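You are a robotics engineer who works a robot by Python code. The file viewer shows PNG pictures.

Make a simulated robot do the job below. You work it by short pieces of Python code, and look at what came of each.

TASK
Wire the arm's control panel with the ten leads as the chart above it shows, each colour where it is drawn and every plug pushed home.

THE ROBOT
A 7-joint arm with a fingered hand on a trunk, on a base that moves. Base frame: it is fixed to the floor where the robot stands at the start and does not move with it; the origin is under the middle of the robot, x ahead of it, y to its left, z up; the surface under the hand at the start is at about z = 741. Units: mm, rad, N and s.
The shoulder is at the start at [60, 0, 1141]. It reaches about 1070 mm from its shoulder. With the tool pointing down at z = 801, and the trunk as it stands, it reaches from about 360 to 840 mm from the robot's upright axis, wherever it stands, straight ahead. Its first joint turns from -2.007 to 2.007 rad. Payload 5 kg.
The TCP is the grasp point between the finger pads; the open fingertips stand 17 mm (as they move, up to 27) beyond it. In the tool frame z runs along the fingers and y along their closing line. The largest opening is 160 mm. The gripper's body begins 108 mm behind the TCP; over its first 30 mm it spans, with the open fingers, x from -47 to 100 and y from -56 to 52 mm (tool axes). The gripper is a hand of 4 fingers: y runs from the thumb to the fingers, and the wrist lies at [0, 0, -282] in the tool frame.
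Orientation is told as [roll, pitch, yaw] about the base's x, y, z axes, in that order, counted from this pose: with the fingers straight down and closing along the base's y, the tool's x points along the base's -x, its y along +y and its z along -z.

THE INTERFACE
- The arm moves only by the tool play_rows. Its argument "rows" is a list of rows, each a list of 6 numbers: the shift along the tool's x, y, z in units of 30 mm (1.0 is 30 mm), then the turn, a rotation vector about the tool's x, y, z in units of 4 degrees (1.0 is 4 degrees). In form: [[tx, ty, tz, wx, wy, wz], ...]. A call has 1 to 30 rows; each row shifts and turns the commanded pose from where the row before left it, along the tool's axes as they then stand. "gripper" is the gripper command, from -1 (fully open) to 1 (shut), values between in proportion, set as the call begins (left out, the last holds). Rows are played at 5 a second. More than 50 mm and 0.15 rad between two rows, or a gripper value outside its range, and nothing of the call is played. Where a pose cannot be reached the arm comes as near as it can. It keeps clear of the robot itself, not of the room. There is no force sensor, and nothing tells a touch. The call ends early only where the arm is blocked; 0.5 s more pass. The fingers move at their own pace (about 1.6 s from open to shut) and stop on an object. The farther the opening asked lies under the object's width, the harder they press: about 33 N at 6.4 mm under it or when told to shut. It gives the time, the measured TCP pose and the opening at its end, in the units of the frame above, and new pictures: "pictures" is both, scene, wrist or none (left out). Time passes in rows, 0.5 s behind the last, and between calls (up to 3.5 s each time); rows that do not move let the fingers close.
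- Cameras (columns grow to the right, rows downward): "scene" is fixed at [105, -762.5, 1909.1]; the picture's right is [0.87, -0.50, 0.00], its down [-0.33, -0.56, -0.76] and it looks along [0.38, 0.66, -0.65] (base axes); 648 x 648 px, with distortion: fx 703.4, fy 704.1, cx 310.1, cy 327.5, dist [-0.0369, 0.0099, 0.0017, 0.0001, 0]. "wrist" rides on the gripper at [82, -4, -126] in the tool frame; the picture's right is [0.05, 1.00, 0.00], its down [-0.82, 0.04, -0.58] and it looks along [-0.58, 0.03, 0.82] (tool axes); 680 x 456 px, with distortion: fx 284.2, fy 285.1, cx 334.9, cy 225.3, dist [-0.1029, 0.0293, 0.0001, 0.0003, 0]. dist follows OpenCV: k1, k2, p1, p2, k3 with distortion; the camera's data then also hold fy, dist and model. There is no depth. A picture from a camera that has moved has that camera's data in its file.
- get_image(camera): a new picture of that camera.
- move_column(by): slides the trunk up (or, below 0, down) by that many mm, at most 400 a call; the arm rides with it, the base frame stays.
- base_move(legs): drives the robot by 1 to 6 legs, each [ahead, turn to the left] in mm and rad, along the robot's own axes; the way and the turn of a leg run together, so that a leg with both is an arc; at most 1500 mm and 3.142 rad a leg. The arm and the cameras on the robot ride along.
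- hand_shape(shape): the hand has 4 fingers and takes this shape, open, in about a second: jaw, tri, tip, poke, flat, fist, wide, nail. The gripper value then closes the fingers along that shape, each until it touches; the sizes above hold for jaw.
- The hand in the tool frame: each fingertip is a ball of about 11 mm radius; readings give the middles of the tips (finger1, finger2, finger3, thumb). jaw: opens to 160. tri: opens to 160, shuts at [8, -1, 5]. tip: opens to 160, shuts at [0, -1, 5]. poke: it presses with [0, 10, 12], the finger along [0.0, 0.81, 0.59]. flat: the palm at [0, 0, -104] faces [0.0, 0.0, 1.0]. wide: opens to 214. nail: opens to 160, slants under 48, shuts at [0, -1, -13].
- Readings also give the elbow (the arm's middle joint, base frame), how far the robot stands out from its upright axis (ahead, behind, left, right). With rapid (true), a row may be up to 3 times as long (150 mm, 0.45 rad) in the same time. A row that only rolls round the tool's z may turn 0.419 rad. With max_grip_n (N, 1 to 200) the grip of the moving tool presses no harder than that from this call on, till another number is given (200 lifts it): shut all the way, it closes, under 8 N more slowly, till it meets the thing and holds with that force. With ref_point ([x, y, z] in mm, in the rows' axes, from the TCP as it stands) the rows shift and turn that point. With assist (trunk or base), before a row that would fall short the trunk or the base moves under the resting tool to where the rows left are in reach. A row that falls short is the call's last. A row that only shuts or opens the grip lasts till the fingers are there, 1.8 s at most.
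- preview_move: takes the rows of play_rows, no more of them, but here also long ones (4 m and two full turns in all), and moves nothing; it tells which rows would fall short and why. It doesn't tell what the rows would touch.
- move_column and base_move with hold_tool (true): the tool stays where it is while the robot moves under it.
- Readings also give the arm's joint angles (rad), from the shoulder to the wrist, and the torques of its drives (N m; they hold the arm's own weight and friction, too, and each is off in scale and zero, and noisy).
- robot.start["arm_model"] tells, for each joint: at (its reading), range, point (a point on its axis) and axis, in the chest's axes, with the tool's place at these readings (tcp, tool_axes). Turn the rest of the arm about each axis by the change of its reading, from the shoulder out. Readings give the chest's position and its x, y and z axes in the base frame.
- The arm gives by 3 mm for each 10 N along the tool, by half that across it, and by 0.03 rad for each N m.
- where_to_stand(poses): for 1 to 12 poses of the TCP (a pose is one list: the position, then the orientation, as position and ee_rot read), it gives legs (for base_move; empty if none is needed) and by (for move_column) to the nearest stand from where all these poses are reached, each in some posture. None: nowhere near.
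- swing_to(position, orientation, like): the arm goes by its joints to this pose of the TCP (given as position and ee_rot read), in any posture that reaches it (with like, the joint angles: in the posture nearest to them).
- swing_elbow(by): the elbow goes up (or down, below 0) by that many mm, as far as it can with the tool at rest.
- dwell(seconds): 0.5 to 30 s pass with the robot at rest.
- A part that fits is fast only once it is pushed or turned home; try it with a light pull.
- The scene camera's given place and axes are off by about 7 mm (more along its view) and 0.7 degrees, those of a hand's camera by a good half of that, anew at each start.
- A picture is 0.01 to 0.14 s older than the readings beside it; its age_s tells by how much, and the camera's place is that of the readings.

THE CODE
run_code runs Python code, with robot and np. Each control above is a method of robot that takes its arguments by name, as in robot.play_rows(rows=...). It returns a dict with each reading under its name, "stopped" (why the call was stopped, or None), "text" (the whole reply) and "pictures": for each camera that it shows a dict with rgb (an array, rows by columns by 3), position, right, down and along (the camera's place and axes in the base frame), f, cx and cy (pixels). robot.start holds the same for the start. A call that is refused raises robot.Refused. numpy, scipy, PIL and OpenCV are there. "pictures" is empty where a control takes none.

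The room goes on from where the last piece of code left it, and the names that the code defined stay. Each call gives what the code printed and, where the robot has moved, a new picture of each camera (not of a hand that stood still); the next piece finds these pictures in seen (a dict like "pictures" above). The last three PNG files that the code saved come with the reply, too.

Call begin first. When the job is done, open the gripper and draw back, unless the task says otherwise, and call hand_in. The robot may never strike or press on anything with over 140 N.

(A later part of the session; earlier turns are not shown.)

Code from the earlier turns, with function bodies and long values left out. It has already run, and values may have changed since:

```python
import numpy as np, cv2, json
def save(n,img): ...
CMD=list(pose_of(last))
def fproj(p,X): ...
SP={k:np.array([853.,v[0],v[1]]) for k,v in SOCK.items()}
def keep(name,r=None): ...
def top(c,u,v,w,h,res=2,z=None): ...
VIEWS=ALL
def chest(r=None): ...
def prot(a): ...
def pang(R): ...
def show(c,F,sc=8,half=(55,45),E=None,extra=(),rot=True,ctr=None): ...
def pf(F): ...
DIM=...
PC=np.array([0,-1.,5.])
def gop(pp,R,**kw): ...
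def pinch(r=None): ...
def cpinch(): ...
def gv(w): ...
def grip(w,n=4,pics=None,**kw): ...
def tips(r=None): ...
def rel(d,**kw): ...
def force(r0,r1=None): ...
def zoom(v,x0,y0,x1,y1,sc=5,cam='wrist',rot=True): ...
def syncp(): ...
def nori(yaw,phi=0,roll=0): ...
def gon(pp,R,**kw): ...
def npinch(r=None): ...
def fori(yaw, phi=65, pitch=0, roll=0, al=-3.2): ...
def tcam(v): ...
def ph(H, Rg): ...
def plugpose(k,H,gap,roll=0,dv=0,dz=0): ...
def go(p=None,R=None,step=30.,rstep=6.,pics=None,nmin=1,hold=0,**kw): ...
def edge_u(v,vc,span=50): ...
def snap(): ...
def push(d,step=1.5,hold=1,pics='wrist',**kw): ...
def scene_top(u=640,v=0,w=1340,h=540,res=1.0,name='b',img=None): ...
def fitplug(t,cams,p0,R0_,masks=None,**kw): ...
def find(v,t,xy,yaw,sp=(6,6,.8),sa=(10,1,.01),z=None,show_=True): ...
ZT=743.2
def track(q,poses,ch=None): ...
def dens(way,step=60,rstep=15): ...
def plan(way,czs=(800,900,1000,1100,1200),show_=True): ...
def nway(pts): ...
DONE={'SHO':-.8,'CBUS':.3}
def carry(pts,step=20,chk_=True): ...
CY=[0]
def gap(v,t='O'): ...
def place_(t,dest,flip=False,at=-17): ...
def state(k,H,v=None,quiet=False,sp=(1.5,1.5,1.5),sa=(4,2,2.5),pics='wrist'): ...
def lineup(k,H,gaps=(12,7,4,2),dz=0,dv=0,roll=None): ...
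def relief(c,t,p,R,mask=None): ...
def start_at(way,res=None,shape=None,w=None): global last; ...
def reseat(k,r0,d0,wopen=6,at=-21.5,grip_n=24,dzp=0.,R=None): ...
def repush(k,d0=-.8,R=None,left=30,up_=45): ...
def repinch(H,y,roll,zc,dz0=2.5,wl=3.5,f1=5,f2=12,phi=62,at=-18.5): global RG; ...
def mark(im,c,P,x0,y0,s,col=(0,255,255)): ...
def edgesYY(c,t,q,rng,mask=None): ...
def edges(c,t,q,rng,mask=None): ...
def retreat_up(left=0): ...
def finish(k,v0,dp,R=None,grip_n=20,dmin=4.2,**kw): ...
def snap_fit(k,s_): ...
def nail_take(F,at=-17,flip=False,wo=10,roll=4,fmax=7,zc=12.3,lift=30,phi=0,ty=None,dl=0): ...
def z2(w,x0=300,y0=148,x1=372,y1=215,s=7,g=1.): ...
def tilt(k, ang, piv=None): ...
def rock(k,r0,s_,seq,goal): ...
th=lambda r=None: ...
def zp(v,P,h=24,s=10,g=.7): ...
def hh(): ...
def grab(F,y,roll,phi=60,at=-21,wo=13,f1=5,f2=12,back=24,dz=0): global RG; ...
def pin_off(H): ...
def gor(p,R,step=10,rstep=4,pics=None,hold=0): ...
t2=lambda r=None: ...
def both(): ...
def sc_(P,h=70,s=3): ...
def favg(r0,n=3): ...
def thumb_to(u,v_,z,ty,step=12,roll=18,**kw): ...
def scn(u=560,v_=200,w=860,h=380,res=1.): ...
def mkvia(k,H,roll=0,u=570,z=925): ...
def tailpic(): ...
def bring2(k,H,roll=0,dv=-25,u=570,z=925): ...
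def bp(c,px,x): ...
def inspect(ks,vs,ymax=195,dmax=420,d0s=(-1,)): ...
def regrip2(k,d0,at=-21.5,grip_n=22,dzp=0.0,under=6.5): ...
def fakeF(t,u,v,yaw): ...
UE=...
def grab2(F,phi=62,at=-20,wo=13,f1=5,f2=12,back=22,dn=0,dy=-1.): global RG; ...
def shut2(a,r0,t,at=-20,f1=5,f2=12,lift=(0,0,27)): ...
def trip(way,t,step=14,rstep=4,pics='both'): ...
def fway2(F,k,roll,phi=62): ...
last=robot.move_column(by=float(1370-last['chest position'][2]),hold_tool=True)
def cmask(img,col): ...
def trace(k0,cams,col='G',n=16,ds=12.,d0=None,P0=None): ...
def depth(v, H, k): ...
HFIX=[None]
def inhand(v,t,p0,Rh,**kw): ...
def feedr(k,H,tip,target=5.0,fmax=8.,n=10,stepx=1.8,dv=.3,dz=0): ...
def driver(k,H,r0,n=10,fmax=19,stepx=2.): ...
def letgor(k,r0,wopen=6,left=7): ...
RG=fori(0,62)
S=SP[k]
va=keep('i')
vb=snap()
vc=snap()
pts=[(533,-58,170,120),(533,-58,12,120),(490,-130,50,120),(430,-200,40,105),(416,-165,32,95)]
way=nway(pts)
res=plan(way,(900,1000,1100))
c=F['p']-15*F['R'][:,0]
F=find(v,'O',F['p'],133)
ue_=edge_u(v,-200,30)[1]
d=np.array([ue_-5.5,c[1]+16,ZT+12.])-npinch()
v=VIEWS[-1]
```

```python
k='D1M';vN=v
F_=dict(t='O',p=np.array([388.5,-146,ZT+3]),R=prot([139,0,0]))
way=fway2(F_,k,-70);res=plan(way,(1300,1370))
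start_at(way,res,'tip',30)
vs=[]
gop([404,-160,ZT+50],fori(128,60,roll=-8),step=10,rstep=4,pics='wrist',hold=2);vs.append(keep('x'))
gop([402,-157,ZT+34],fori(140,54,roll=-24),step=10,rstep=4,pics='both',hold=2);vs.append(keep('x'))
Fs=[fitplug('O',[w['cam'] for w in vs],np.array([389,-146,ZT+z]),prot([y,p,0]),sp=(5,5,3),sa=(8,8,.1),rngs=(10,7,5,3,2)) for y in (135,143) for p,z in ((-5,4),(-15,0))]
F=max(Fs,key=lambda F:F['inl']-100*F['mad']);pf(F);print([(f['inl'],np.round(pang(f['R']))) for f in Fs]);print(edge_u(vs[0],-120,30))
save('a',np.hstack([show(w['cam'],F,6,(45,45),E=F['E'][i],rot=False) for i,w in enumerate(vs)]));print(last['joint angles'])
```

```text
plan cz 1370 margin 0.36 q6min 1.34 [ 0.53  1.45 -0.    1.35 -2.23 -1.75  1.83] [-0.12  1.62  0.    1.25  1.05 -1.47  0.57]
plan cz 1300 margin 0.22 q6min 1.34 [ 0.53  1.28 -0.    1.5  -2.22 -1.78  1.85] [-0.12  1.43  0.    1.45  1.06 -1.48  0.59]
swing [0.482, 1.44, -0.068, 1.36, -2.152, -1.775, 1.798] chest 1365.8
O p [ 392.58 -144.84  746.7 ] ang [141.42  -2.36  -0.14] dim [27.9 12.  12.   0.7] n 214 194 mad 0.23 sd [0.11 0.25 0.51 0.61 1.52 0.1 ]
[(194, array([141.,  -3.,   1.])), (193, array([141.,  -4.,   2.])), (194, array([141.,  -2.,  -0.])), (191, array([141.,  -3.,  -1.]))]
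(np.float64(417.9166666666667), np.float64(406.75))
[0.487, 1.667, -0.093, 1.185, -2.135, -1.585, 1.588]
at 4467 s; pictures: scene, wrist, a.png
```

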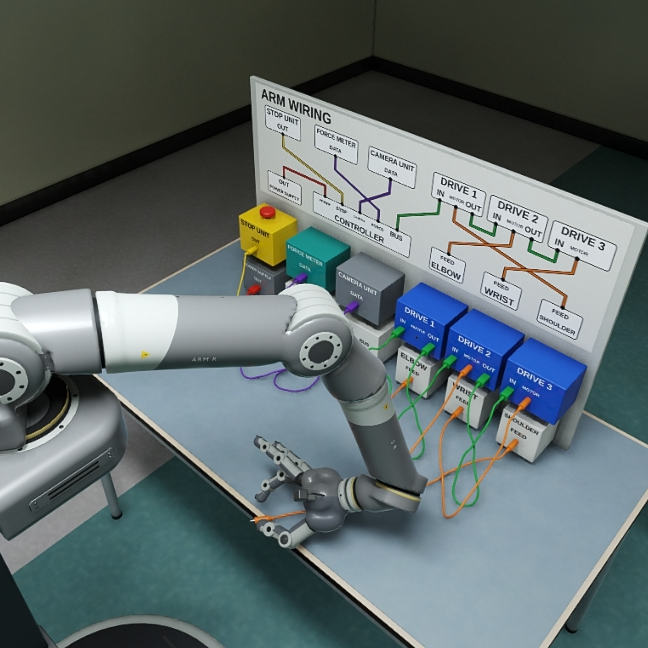

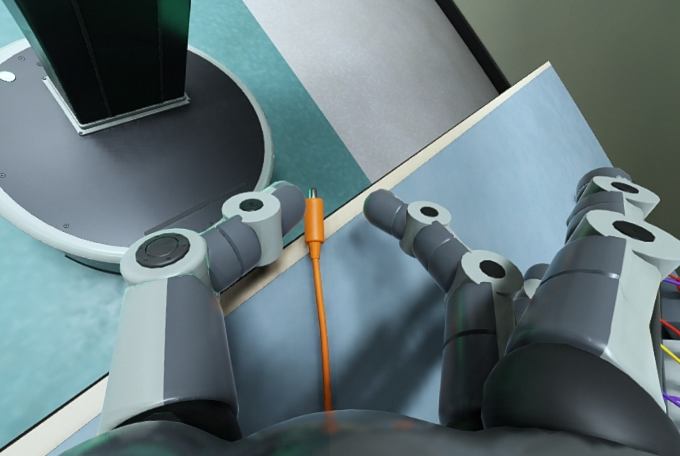

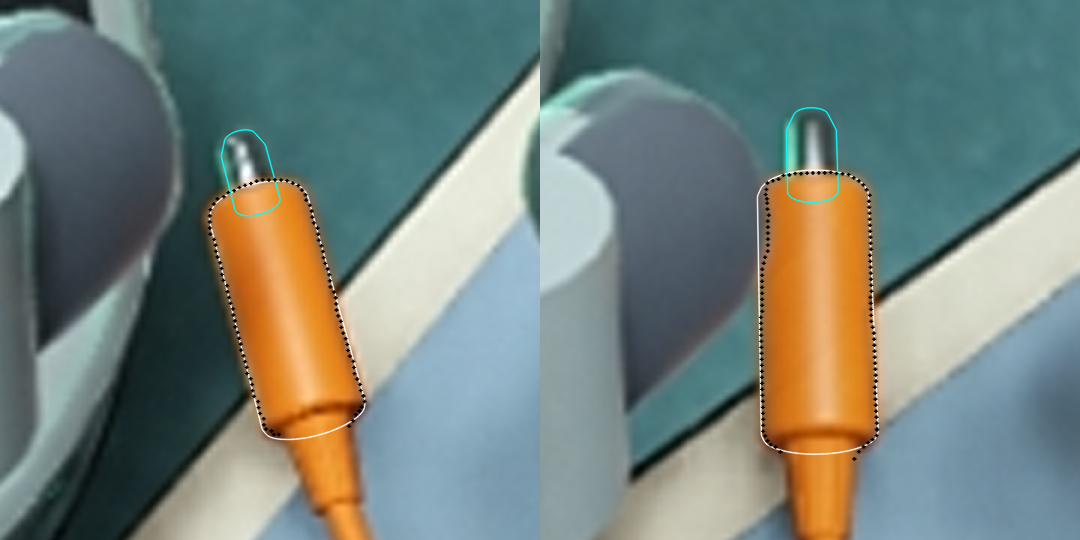

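```python
Fq=dict(F,R=prot([141.4,-8,-20]),p=F['p']+[0,0,-.5])
def grab3(F,Rh,at,wo=12,back=22,dn=0):
    # round plug: hand frame Rh (plug-like axes), target on the plug's axis
    global RG
    t=F['t'];W=DIM[t][1];n=Rh[:,2];tgt=F['p']+at*F['R'][:,0]+[0,0,dn];RG=fori(0,62);R=Rh@RG
    off=cpinch()-pinch()
    mg,s6,qs=track(np.array(last['joint angles']),dens([(CMD[0],CMD[1]),(tgt-R@PC,R)]),chest());print('margin %.2f %.2f'%(mg,s6));assert mg>.05
    gop(tgt+off+back*n+[0,0,4],R,step=8,rstep=4,hold=2,gripper=gv(W+wo));r0=last
    d=tgt+8*n-pinch();push(d,step=4,hold=1,pics=None)
    d=tgt-pinch();push(d,step=2.5,hold=1,pics=None)
    d=tgt-pinch();a=push(d*.7,step=2.5,hold=1);print('off',pinch()-tgt,force(r0),tips()[:,2]-ZT,tips()[:,0]-UE)
    Ha=inhand(a,t,a['R'].T@(F['p']-a['p']),RG.T@prot(np.r_[pang(Rh.T@F['R'])[:2],0]),sp=(3,3,1.5),sa=(5,4,.1),rngs=(7,5,3,2,1.5,1.5));ph(Ha,RG);print(pin_off(Ha))
    save('a',zoom(a,260,140,400,260,6,rot=False))
    return a,r0,Ha
a,r0,Ha=grab3(F,prot([140.5,-3,-22]),-13,dn=.8)
```

```text
margin 0.59 1.55
off [-1.06  0.42  0.47] [-2.62 -0.09  2.95] [87.28 13.99 40.29 -4.37] [ 64.19   9.1  101.04 -19.35]
in hand: front [13.44  0.11 -1.26] ang [ 0.71  5.24 -0.  ] n 125 122 mad 0.17 sd [0.33 0.07 0.5  0.22 2.   0.1 ]
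[-0.   -0.06 -2.49]
at 4471 s; pictures: scene, wrist, a.png
```

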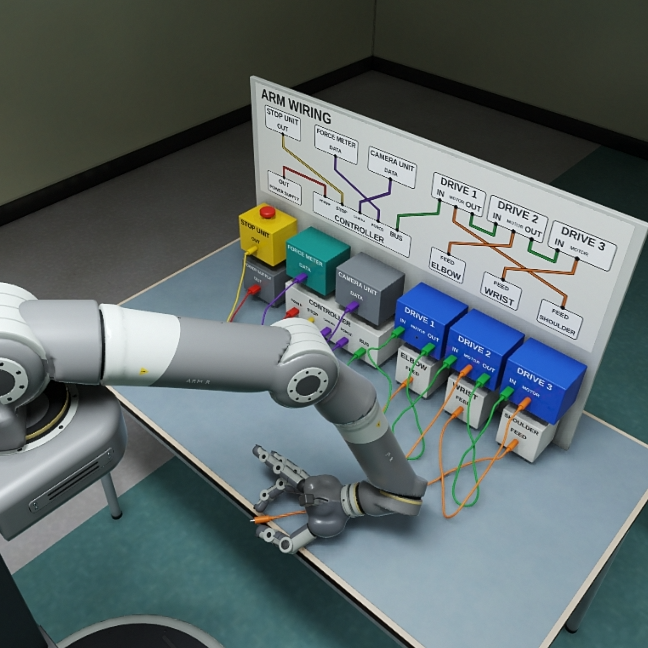

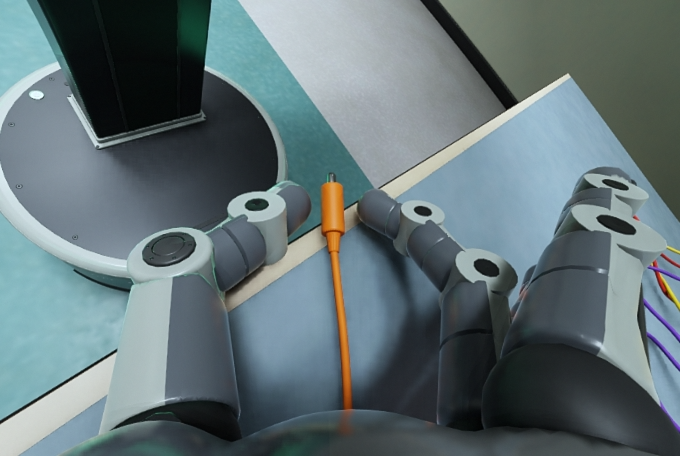

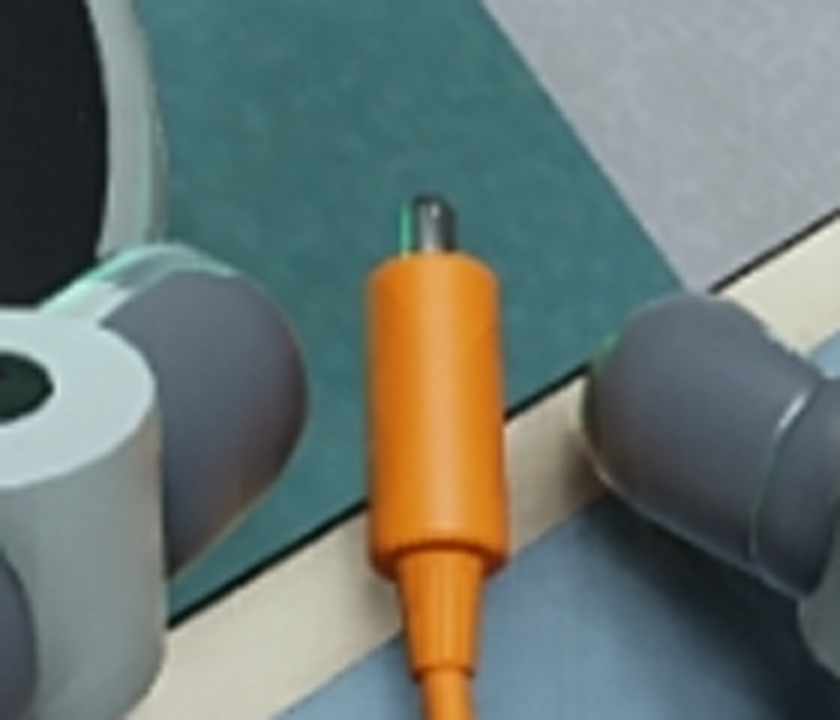

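```python
Rh=prot([140.5,-13,-22]);gop(cpinch()+[0,0,-1.2],Rh@RG,step=3,rstep=2,hold=2);print(force(r0),pinch()-[UE,0,ZT])
push(0,hold=8,pics='wrist',gripper=1.,max_grip_n=5);b=VIEWS[-1];print('shut',last['opening'],force(r0),'gap %.1f'%gap(b,'O'))
push([-7.2,5.6,-1],step=2.5,hold=1,pics=None)
push(0,hold=5,pics='wrist',gripper=gv(24),max_grip_n=200);c_=VIEWS[-1]
push(14*Rh[:,2],step=4,hold=1,pics='both');d_=VIEWS[-1];syncp()
Fs=[fitplug('O',[w['cam'] for w in (c_,d_)],F['p']+[-7.2,5.6,z],prot([141,p,0]),sp=(4,4,3),sa=(8,8,.1),rngs=(8,6,4,3,2)) for p,z in ((-8,-2),(-18,-6))]
F=max(Fs,key=lambda F:F['inl']-100*F['mad']);pf(F);print(F['p']-21*F['R'][:,0]-[406.8,0,ZT])
save('a',np.hstack([zoom(b,280,140,390,260,4.5,rot=False)]+[show(w['cam'],F,6,(45,45),E=F['E'][i],rot=False) for i,w in enumerate((c_,d_))]))
```

```text
[-1.82  0.15  0.31] [  -4.24 -152.83    3.4 ]
shut 5.5 [-2.84 -0.04  4.42] gap 11.0
O p [ 386.69 -140.1   744.64] ang [132.31  -7.27  -1.21] dim [27.9 12.  12.   0.7] n 142 38 mad 1.24 sd [0.88 0.66 1.81 2.52 5.88 0.1 ]
[  -6.08 -155.5     4.1 ]
at 4480 s; pictures: scene, wrist, a.png
```

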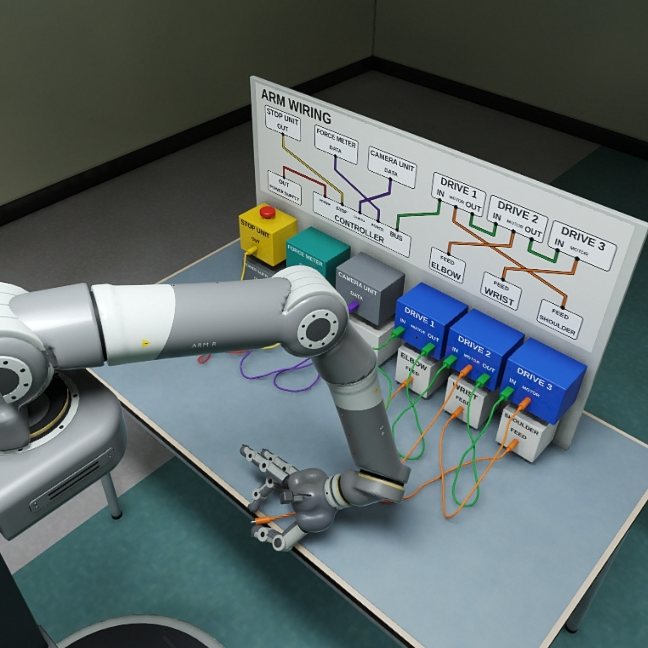

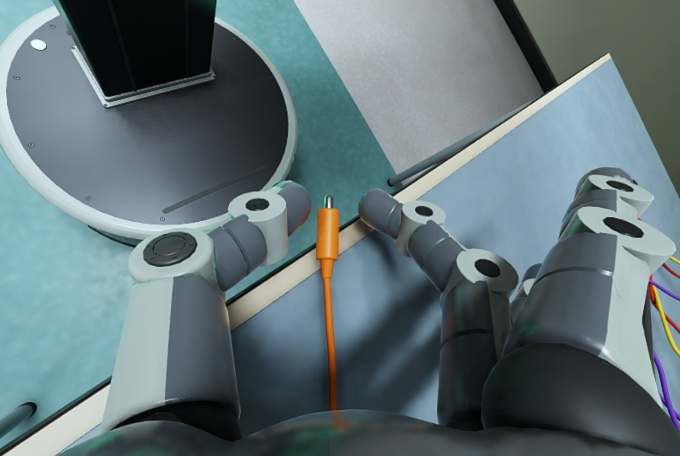

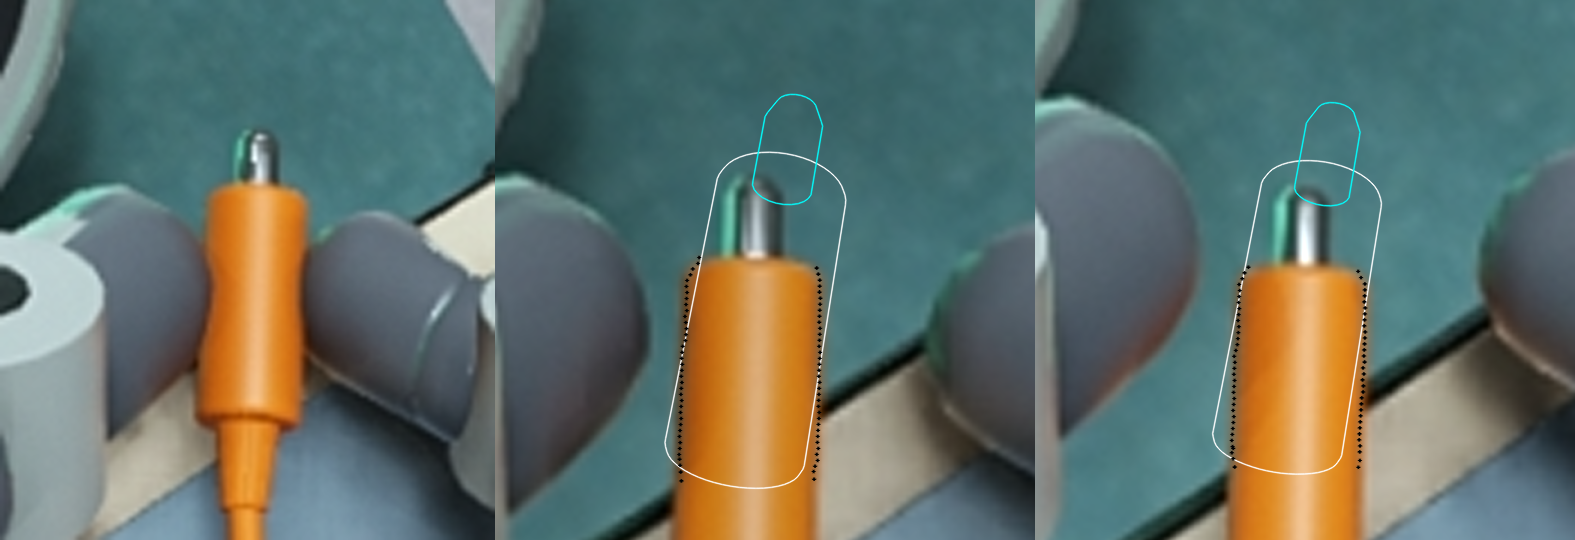

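```python
Fs=[fitplug('O',[w['cam'] for w in (c_,d_)],np.array([394,-146,747.])+dd*np.array([-.78,.62,0]),prot([141,-3,0]),sp=(4,4,1.5),sa=(8,4,.1),rngs=(8,6,4,3,2)) for dd in (0,-4,3)]
F=max(Fs,key=lambda F:F['inl']-100*F['mad']);pf(F)
a,r0,Ha=grab3(F,Rh,-13,dn=-.3,back=12)
push(0,hold=8,pics='wrist',gripper=1.,max_grip_n=5);b=VIEWS[-1];print('shut',last['opening'],force(r0),'gap %.1f'%gap(b,'O'))
p_=pinch().copy()
push([2,-4,22],step=4,hold=0,pics=None);syncp()
rel([-8,-55,0],step=8);rel([-5,14,-12],step=5,hold=1,pics='both');e_=keep('x');print('gap %.1f'%gap(e_,'O'),pinch()-p_)
```

```text
O p [ 392.69 -147.93  745.42] ang [144.06  -0.17   0.16] dim [27.9 12.  12.   0.7] n 263 161 mad 0.42 sd [0.14 0.31 0.66 1.02 2.19 0.1 ]
margin 0.49 1.34
off [-0.12 -0.2  -1.66] [-4.17  0.14  2.54] [82.65  9.27 41.74 -8.9 ] [ 55.23   9.88  97.65 -15.45]
in hand: front [13.53 -1.69  4.16] ang [-1.4  13.91 -0.02] n 133 132 mad 0.04 sd [0.18 0.06 0.54 0.22 2.17 0.1 ]
[ 0.   -1.36  0.78]
shut 2.3 [-6.73 -1.47  8.1 ] gap 10.7
gap 10.3 [ -7.8  -44.03   6.99]
at 4491 s; pictures: scene, wrist, a.png
```

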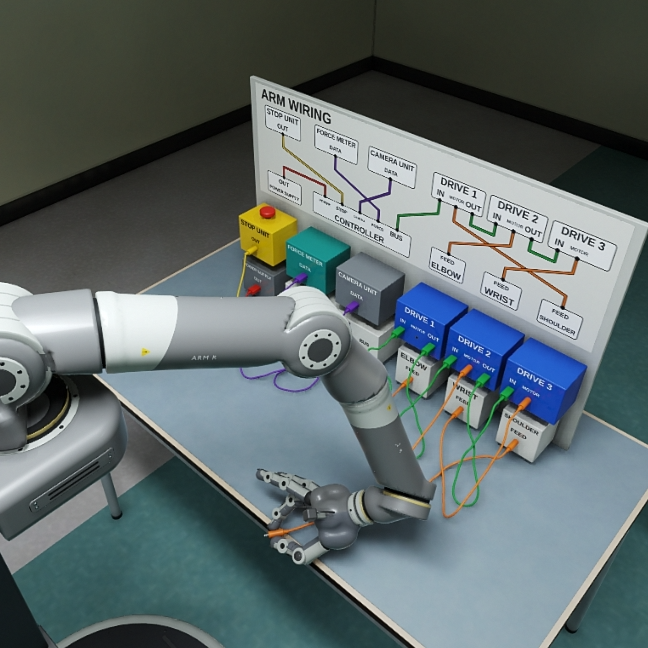

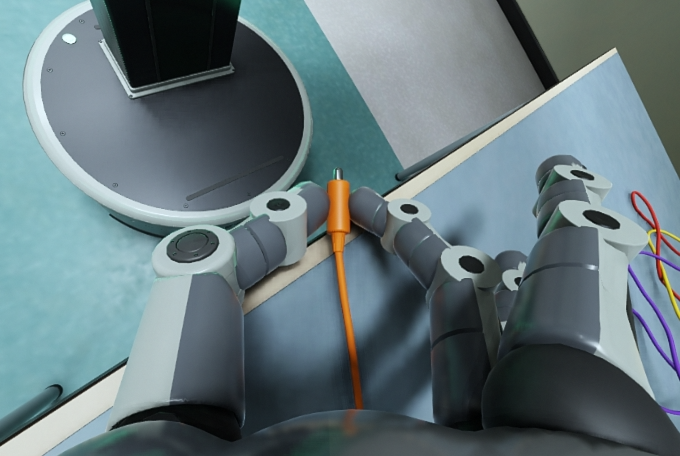

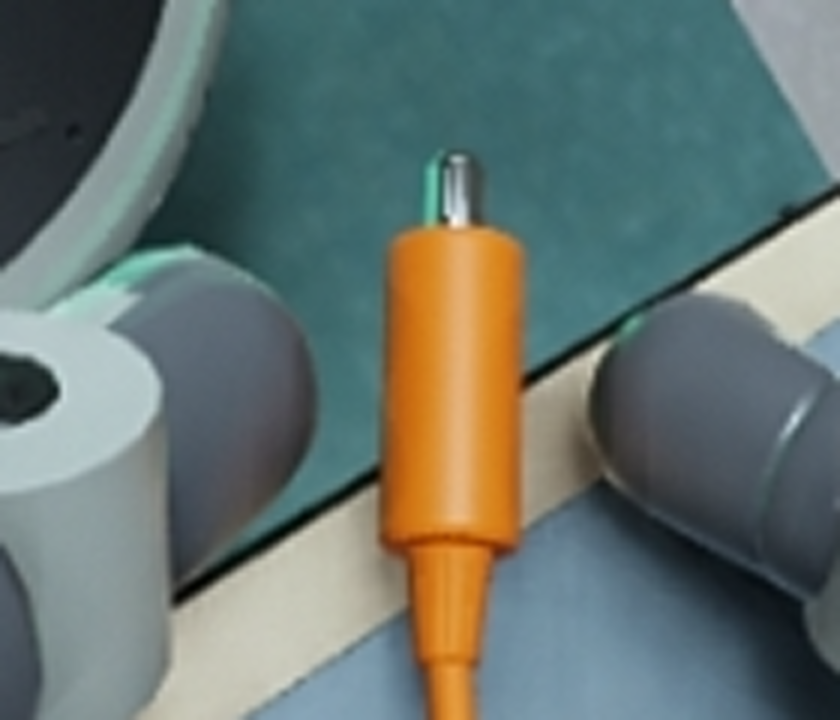

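```python
print(pinch()-[406.8,0,ZT]);r0=last
d=np.array([406.8-14.5,pinch()[1]+2,ZT+2.5])-pinch();push(d,step=2.5,hold=2,pics=None);print(pinch()-[406.8,0,ZT],force(r0))
b=snap();Hb=inhand(b,'O',RG.T@np.array([13,-1.5,3.5])+PC,RG.T@prot([0,13,0]),sp=(3,3,1.5),sa=(5,4,.1),rngs=(7,5,3,2,1.5,1.5));ph(Hb,RG)
push(0,hold=6,pics='wrist',gripper=gv(25),max_grip_n=200);c_=VIEWS[-1]
push(14*Rh[:,2]-6*Rh[:,0],step=4,hold=2,pics='both');d_=VIEWS[-1];syncp()
P0=b['p']+b['R']@Hb['p']
Fs=[fitplug('O',[d_['cam']],P0+[0,0,z]+dd*np.array([-.78,.62,0]),prot([143,p,0]),sp=(4,4,2),sa=(8,8,.1),rngs=(8,6,4,3,2)) for p,z in ((-8,-1),(-18,-5)) for dd in (0,-5)]
F=max(Fs,key=lambda F:F['inl']-100*F['mad']);pf(F);print(F['p']-21*F['R'][:,0]-[406.8,0,ZT])
save('a',np.hstack([zoom(w,280,140,390,260,4.5,rot=False) for w in (b,c_)]+[show(d_['cam'],F,6,(45,45),E=F['E'][0],rot=False)]))
```

```text
[ -12.25 -201.21   10.61]
[ -15.38 -199.12    3.21] [-0.04 -0.14 -0.04]
in hand: front [13.57 -3.15  2.04] ang [-0.46 11.21  0.11] n 75 73 mad 0.16 sd [0.23 0.09 0.53 0.26 2.18 0.1 ]
O p [ 381.42 -197.6   741.8 ] ang [152.96 -11.15   1.38] dim [27.9 12.  12.   0.7] n 118 117 mad 0.14 sd [0.25 0.39 0.73 1.57 2.88 0.1 ]
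[  -7.03 -206.96    2.66]
at 4496 s; pictures: scene, wrist, a.png
```

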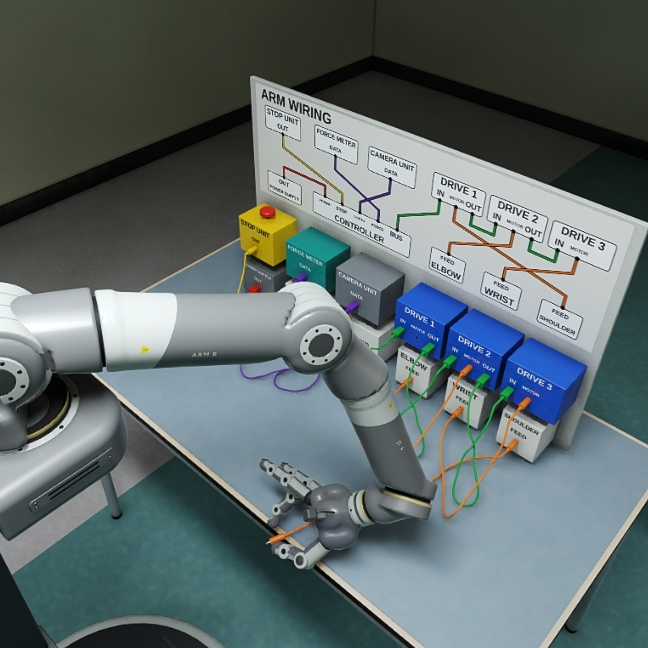

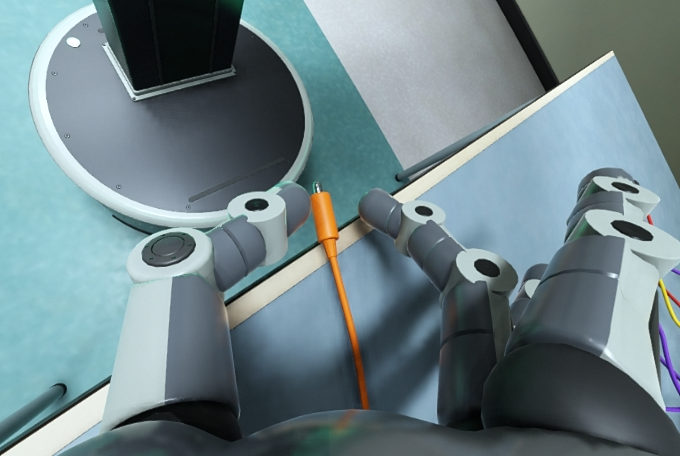

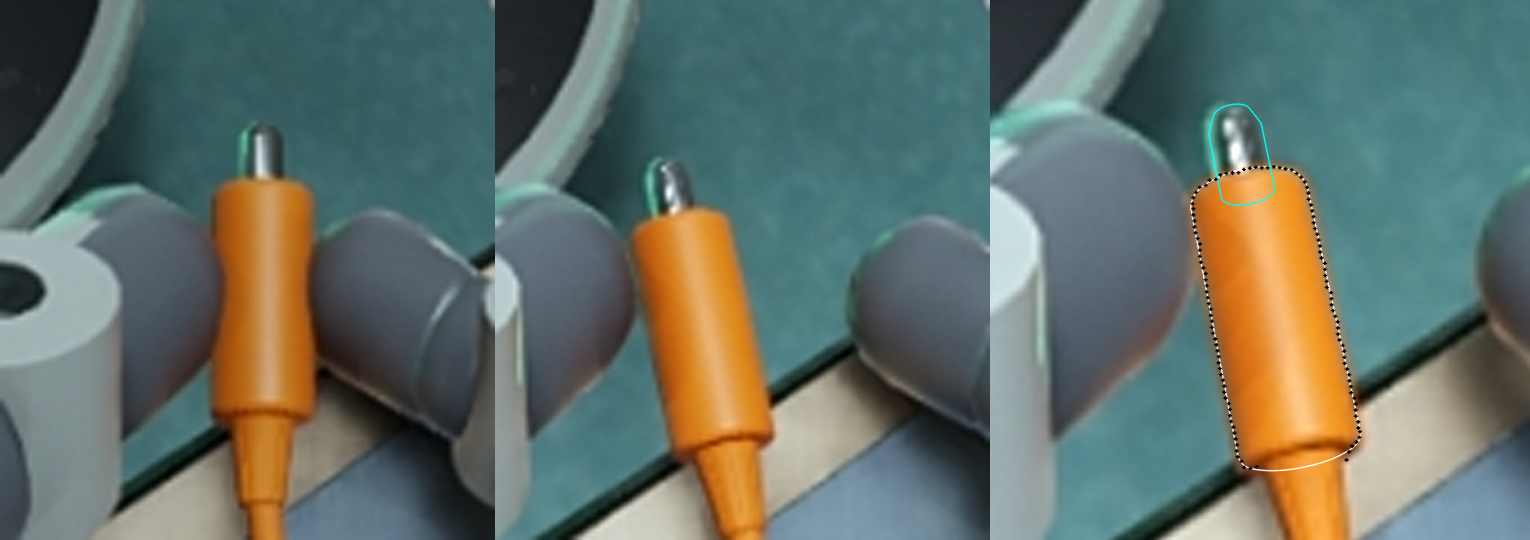

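```python
Rh=prot([150,-17,-22])
a,r0,Ha=grab3(F,Rh,-21,dn=.3,back=14,wo=11)
```

```text
margin 0.35 1.40
off [-0.59  0.24  1.58] [-5.48 -4.97  5.89] [86.08 12.2  47.09 -3.77] [ 32.75   2.15  77.47 -15.42]
in hand: front [21.61  0.45  0.32] ang [ 1.13  8.13 -0.07] n 125 122 mad 0.16 sd [0.32 0.07 0.5  0.23 1.96 0.1 ]
[ 0.    0.03 -2.74]
at 4500 s; pictures: scene, wrist, a.png
```

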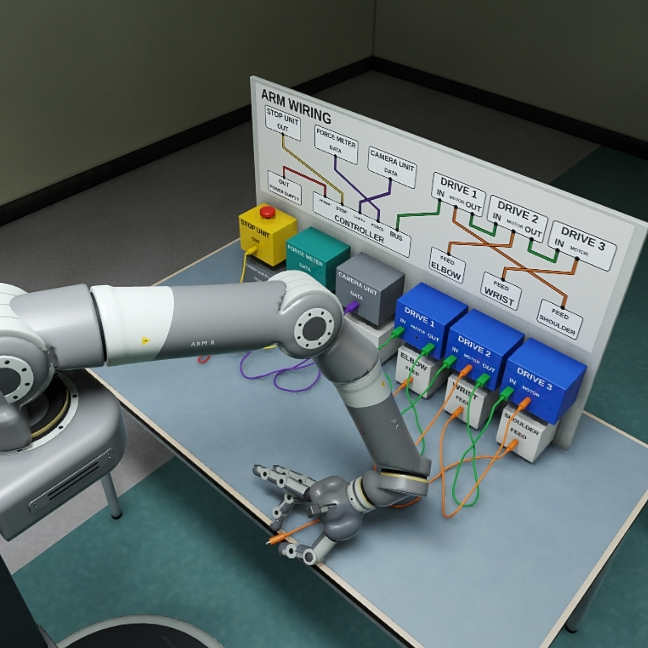

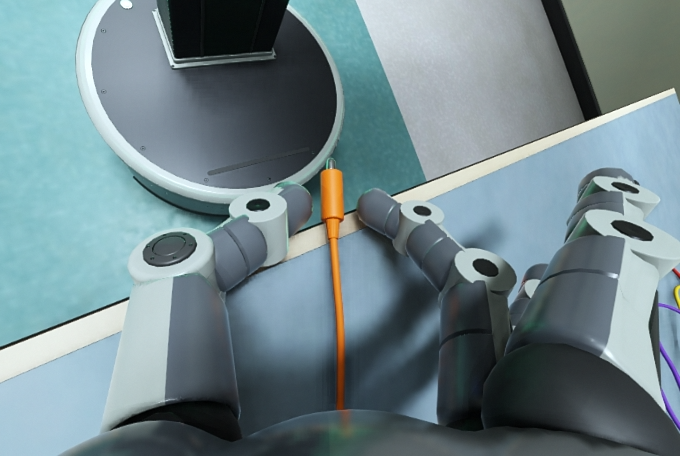

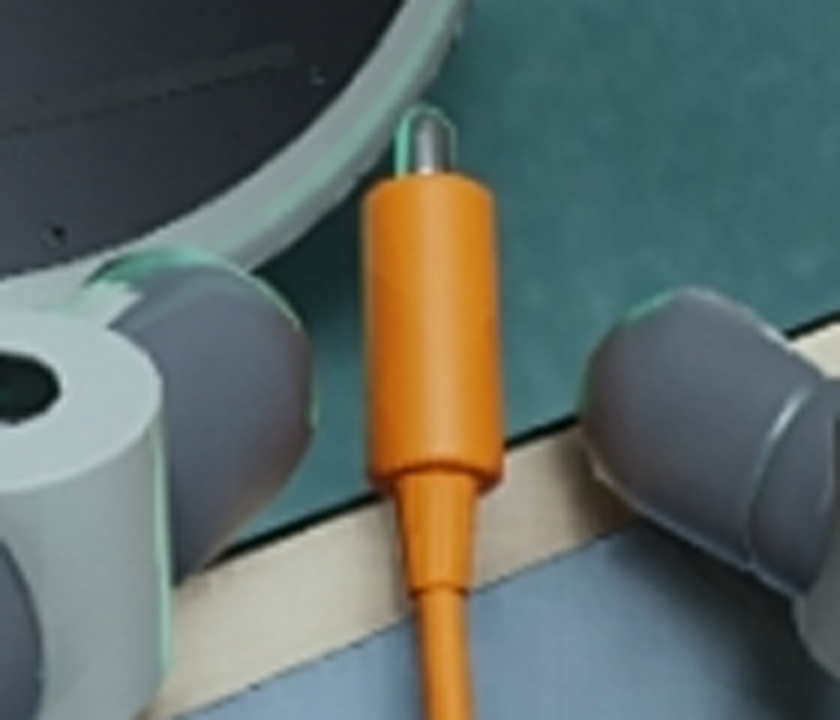

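```python
Rh=prot([149,-18.5,-19]);gop(cpinch()+[0,0,-.3],Rh@RG,step=3,rstep=1.5,hold=2);a=snap();print(force(r0),pinch()-[406.8,0,ZT],tips()[:,2]-ZT)
Ha=inhand(a,'O',Ha['p'],Ha['R'],sp=(2,2,1.5),sa=(5,4,.1),rngs=(7,5,3,2,1.5,1.5));ph(Ha,RG);print(pin_off(Ha))
push(0,hold=2,pics=None,gripper=gv(18))
push(0,hold=8,pics='wrist',gripper=1.,max_grip_n=5);b=VIEWS[-1];print('shut',last['opening'],force(r0),'gap %.1f'%gap(b,'O'))
push([-2,1,12],step=3,hold=1,pics='both');c_=VIEWS[-1];syncp();print(force(r0),'gap %.1f'%gap(c_,'O'))
H=max([inhand(c_,'O',Ha['p']+RG.T@np.array([dx,0,0]),Ha['R'],sp=(3,3,1.5),sa=(5,4,.1),rngs=(7,5,3,2,1.5,1.5)) for dx in (0,-3)],key=lambda h:h['inl']);ph(H,RG);print(pin_off(H))
save('a',np.hstack([zoom(w,280,140,390,260,4.5,rot=False) for w in (a,b,c_)]))
```

```text
[-2.57 -2.28  2.61] [  -6.28 -206.68    1.75] [78.29  8.34 39.47 -5.28]
in hand: front [22.1   1.84  2.17] ang [ 2.16  9.15 -0.22] n 126 125 mad 0.04 sd [0.29 0.06 0.48 0.22 1.9  0.1 ]
[ 0.    1.01 -1.38]
shut 13.7 [-4.06 -1.37  4.75] gap 10.9
[ 0.09 -0.08 -0.1 ] gap 10.8
in hand: front [21.28  0.68  0.7 ] ang [ 2.04  7.57 -0.2 ] n 74 73 mad 0.06 sd [0.4  0.08 0.53 0.29 2.53 0.1 ]
[ 0.   -0.07 -2.11]
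at 4506 s; pictures: scene, wrist, a.png
```

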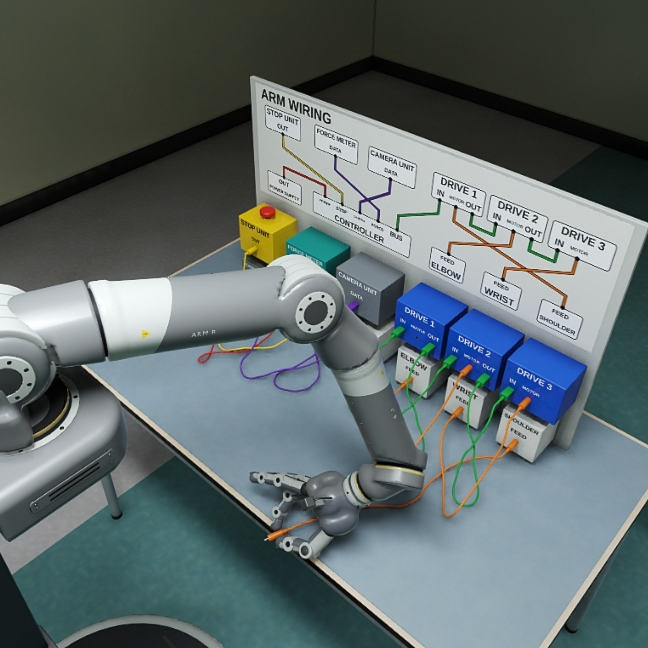

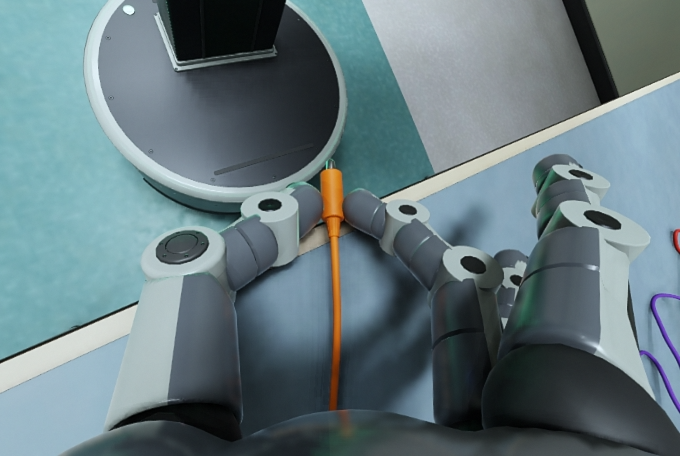

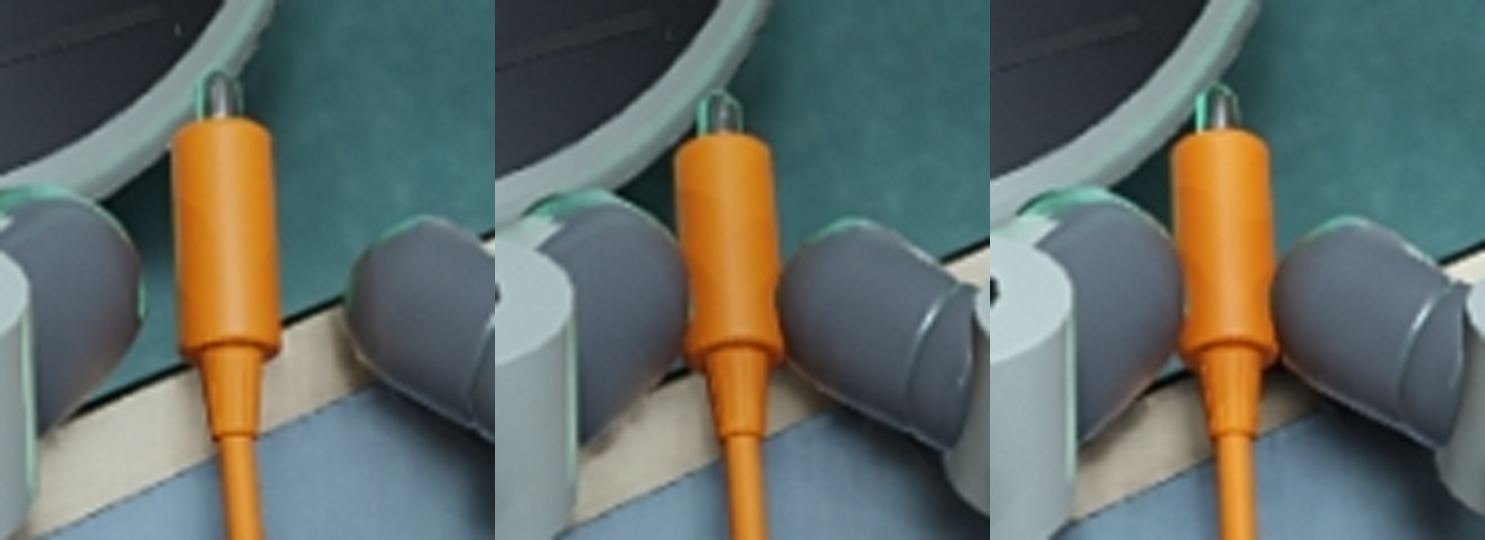

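```python
rel([8,-6,14],step=5)
grip(None,3,max_grip_n=12,pics='wrist');w=keep('x');H=inhand(w,'O',H['p'],H['R'],sp=(2,2,1.5),sa=(4,3,.1),rngs=(4,3,2,1.5,1.5));ph(H,RG);print('gap %.1f'%gap(w,'O'),pin_off(H))
assert gap(w,'O')>8
S=SP[k];n0=len(VIEWS)
trip([([435,-235,ZT+75],fori(135,62,-15,-19)),([500,-265,ZT+140],fori(95,62,-8,-20)),([565,-255,ZT+175],fori(45,62,-5,-22)),([640,-205,ZT+180],fori(5,62,-5,-35))],'O',step=12)
for w_ in VIEWS[n0:]:
    h=inhand(w_,'O',H['p'],H['R'],sp=(3,3,3),sa=(6,6,.1),rngs=(5,3,2,1.5,1.5))
    print(np.round(RG@(h['p']-PC),1),np.round(pang(RG@h['R']),1),h['inl'],np.round(fproj(tcam(w_),np.array([h['p'],h['p']-27.9*h['R'][:,0]])).ravel(),1))
```

```text
in hand: front [21.31  0.86  0.65] ang [ 2.17  7.86 -0.21] n 69 66 mad 0.16 sd [0.4  0.08 0.56 0.27 2.29 0.1 ]
gap 9.6 [ 0.    0.06 -2.27]
margin 0.33 q6 1.23 [ 0.16  1.28  0.    2.13  0.59 -1.66  1.38]
gap 9.5 gap 9.2 gap 9.5 gap 8.4 [21.9  0.9 -0.5] [ 2.2  6.9 -0.2] 68 [330.2 173.4 332.5 218.8]
[21.4  1.   0. ] [ 2.4  5.9 -0.2] 70 [330.  173.6 332.5 218.9]
[20.6  0.7  1.3] [ 1.6  5.4 -0.1] 70 [330.8 173.3 332.7 218.9]
[20.7  0.4  1.8] [ 3.5  5.9 -0.4] 55 [331.4 172.7 335.  218.5]
at 4518 s; pictures: scene, wrist, a.png
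```

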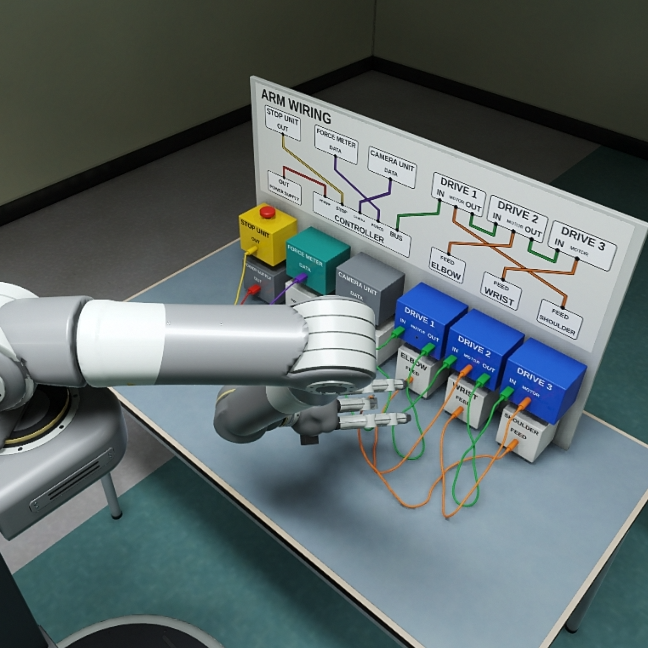

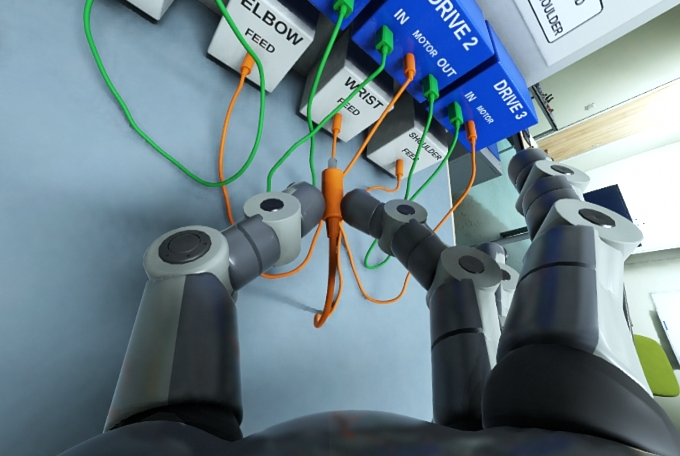

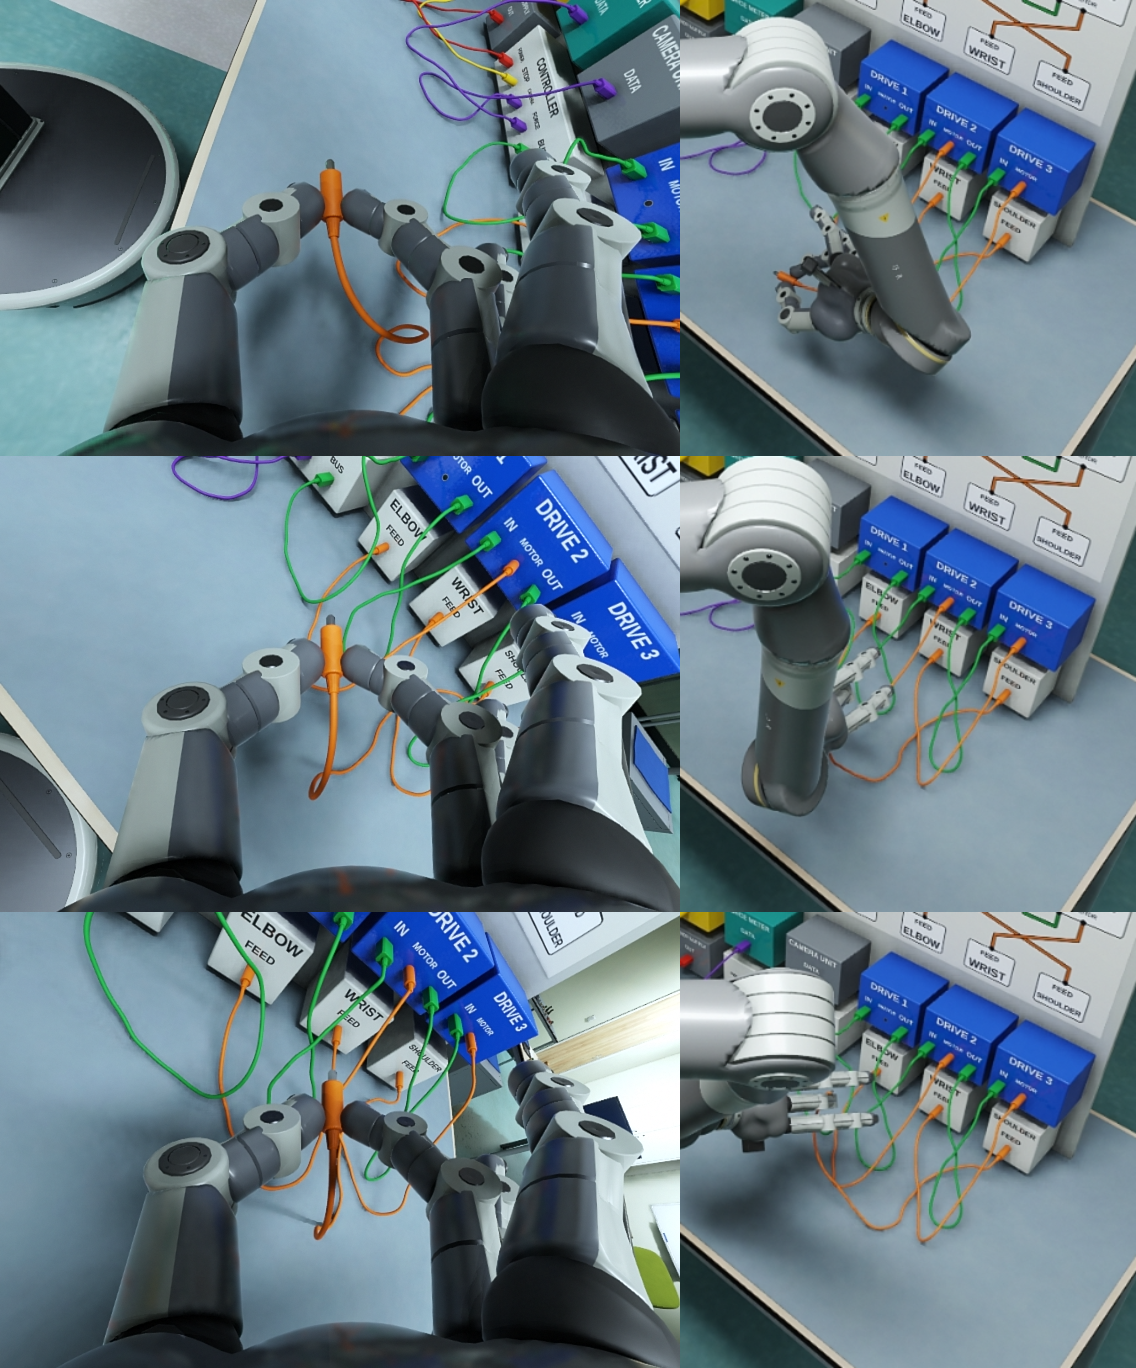

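```python
HFIX[0]=dict(p=RG.T@np.array([21.4,.9,.3])+PC,R=RG.T@prot([2.2,7.,0]))
H=inhand(VIEWS[-1],'O',HFIX[0]['p'],HFIX[0]['R'],sp=(1.5,1.5,1.5),sa=(4,2,.1),rngs=(3,2,1.5,1.5));ph(H,RG)
RL=-68
p1,R1=plugpose(k,H,45,RL,dv=-13)
print(track(np.array(last['joint angles']),dens([(CMD[0],CMD[1]),(p1+[-85,-8,10],R1),(p1+[55,13,0],R1)]),chest())[:2])
go(p1+[-85,-8,10],R1,step=10,rstep=3,pics='both');w0=keep('m')
go(p1+[-35,0,4],R1,step=10,rstep=3);go(p1,R1,step=7,hold=1,pics='both');w=keep('m')
v,H1,tip,Rw=state(k,H,w);print(gap(w,'O'),last['joint angles'])
save('a',np.hstack([w0['wrist']['rgb'],cv2.resize(w0['scene']['rgb'][250:620,250:620],(456,456))]))
```

```text
in hand: front [21.7   0.33  0.57] ang [3.62 7.   0.  ] n 65 59 mad 0.25 sd [0.51 0.1  0.8  0.29 1.75 0.1 ]
(np.float64(0.44265969425685325), np.float64(1.4571607937811584))
tip [-44.53 -11.81  -0.25] ang [ -1.44   3.33 -68.45] | hand [21.9  -0.16  0.76] [-0.19  7.    0.  ] inl 70 4 marks 10
8.68348971165853 [0.419, 1.822, 0.731, 1.377, 0.684, -1.953, 0.276]
at 4524 s; pictures: scene, wrist, a.png
```

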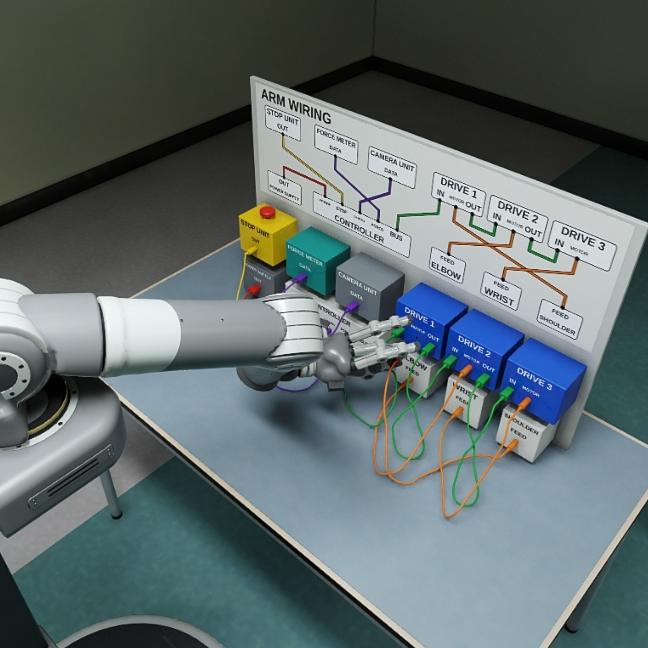

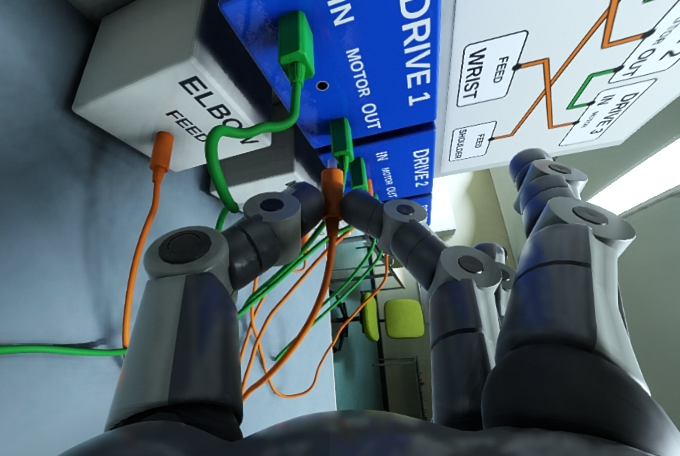

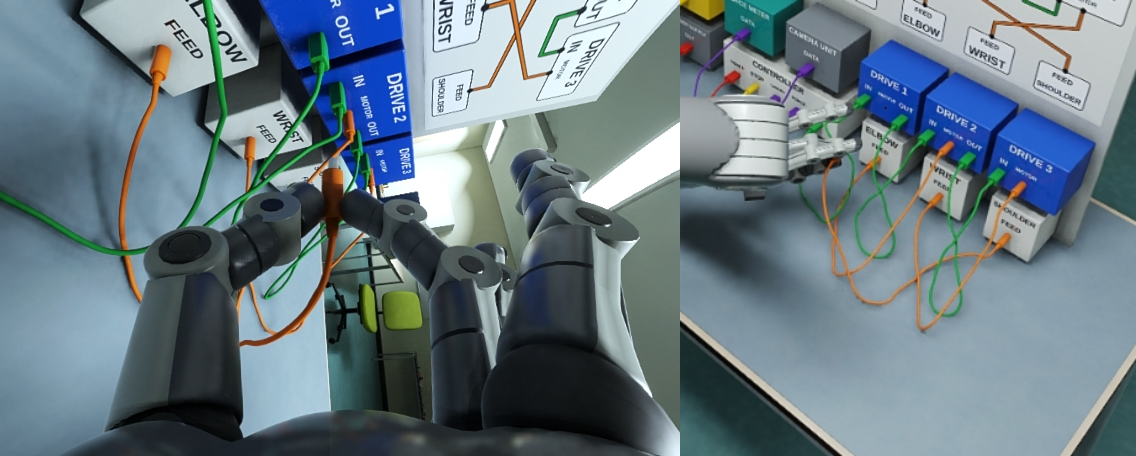

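```python
r00=last
H=H1
p1,R1=plugpose(k,H,24,RL,dv=-10);go(p1,R1,step=5,rstep=1.5,hold=1,pics='wrist');w1=keep('m');v,H1,tip,Rw=state(k,H,w1)
p1,R1=plugpose(k,H1,19,RL,dv=-1);go(p1,R1,step=4,rstep=1.5,hold=1,pics='both');w2=keep('m');v,H1,tip,Rw=state(k,H1,w2)
print(force(r00));save('b',w2['wrist']['rgb'])
v0,H1,tip,Rw=lineup(k,H1,dv=.3)
print(force(r00),tips()-SP[k])
```

```text
tip [-22.84  -8.69  -1.79] ang [ -0.04  -0.19 -68.15] | hand [21.86  0.    0.72] [ 0.05  7.   -0.  ] inl 71 4 marks 9
tip [-17.68   0.47  -2.39] ang [ -0.07  -0.22 -68.11] | hand [21.9  -0.04  0.75] [0. 7. 0.] inl 71 4 marks 7
[-2.21  0.59  0.36]
tip [-17.73   0.59  -1.61] ang [ -0.02  -0.24 -68.09] | hand [21.9  -0.07  0.75] [ 0.04  7.   -0.  ] inl 68 4 marks 7
tip [-3.82  0.63 -0.48] ang [  0.16  -0.19 -67.74] | hand [21.86  0.03  0.72] [ 0.39  7.   -0.  ] inl 68 4 marks 6
tip [-2.32  0.59  0.34] ang [  0.2   -0.26 -67.73] | hand [21.85  0.04  0.71] [0.47 7.   0.  ] inl 71 4 marks 6
[-4.06  0.77  0.99] [[-23.59  -8.96 103.47]
 [-35.45  -3.12  14.13]
 [-58.14 -54.18  84.44]
 [-34.55   7.47 -14.9 ]]
at 4530 s; pictures: scene, wrist, b.png, a.png
```

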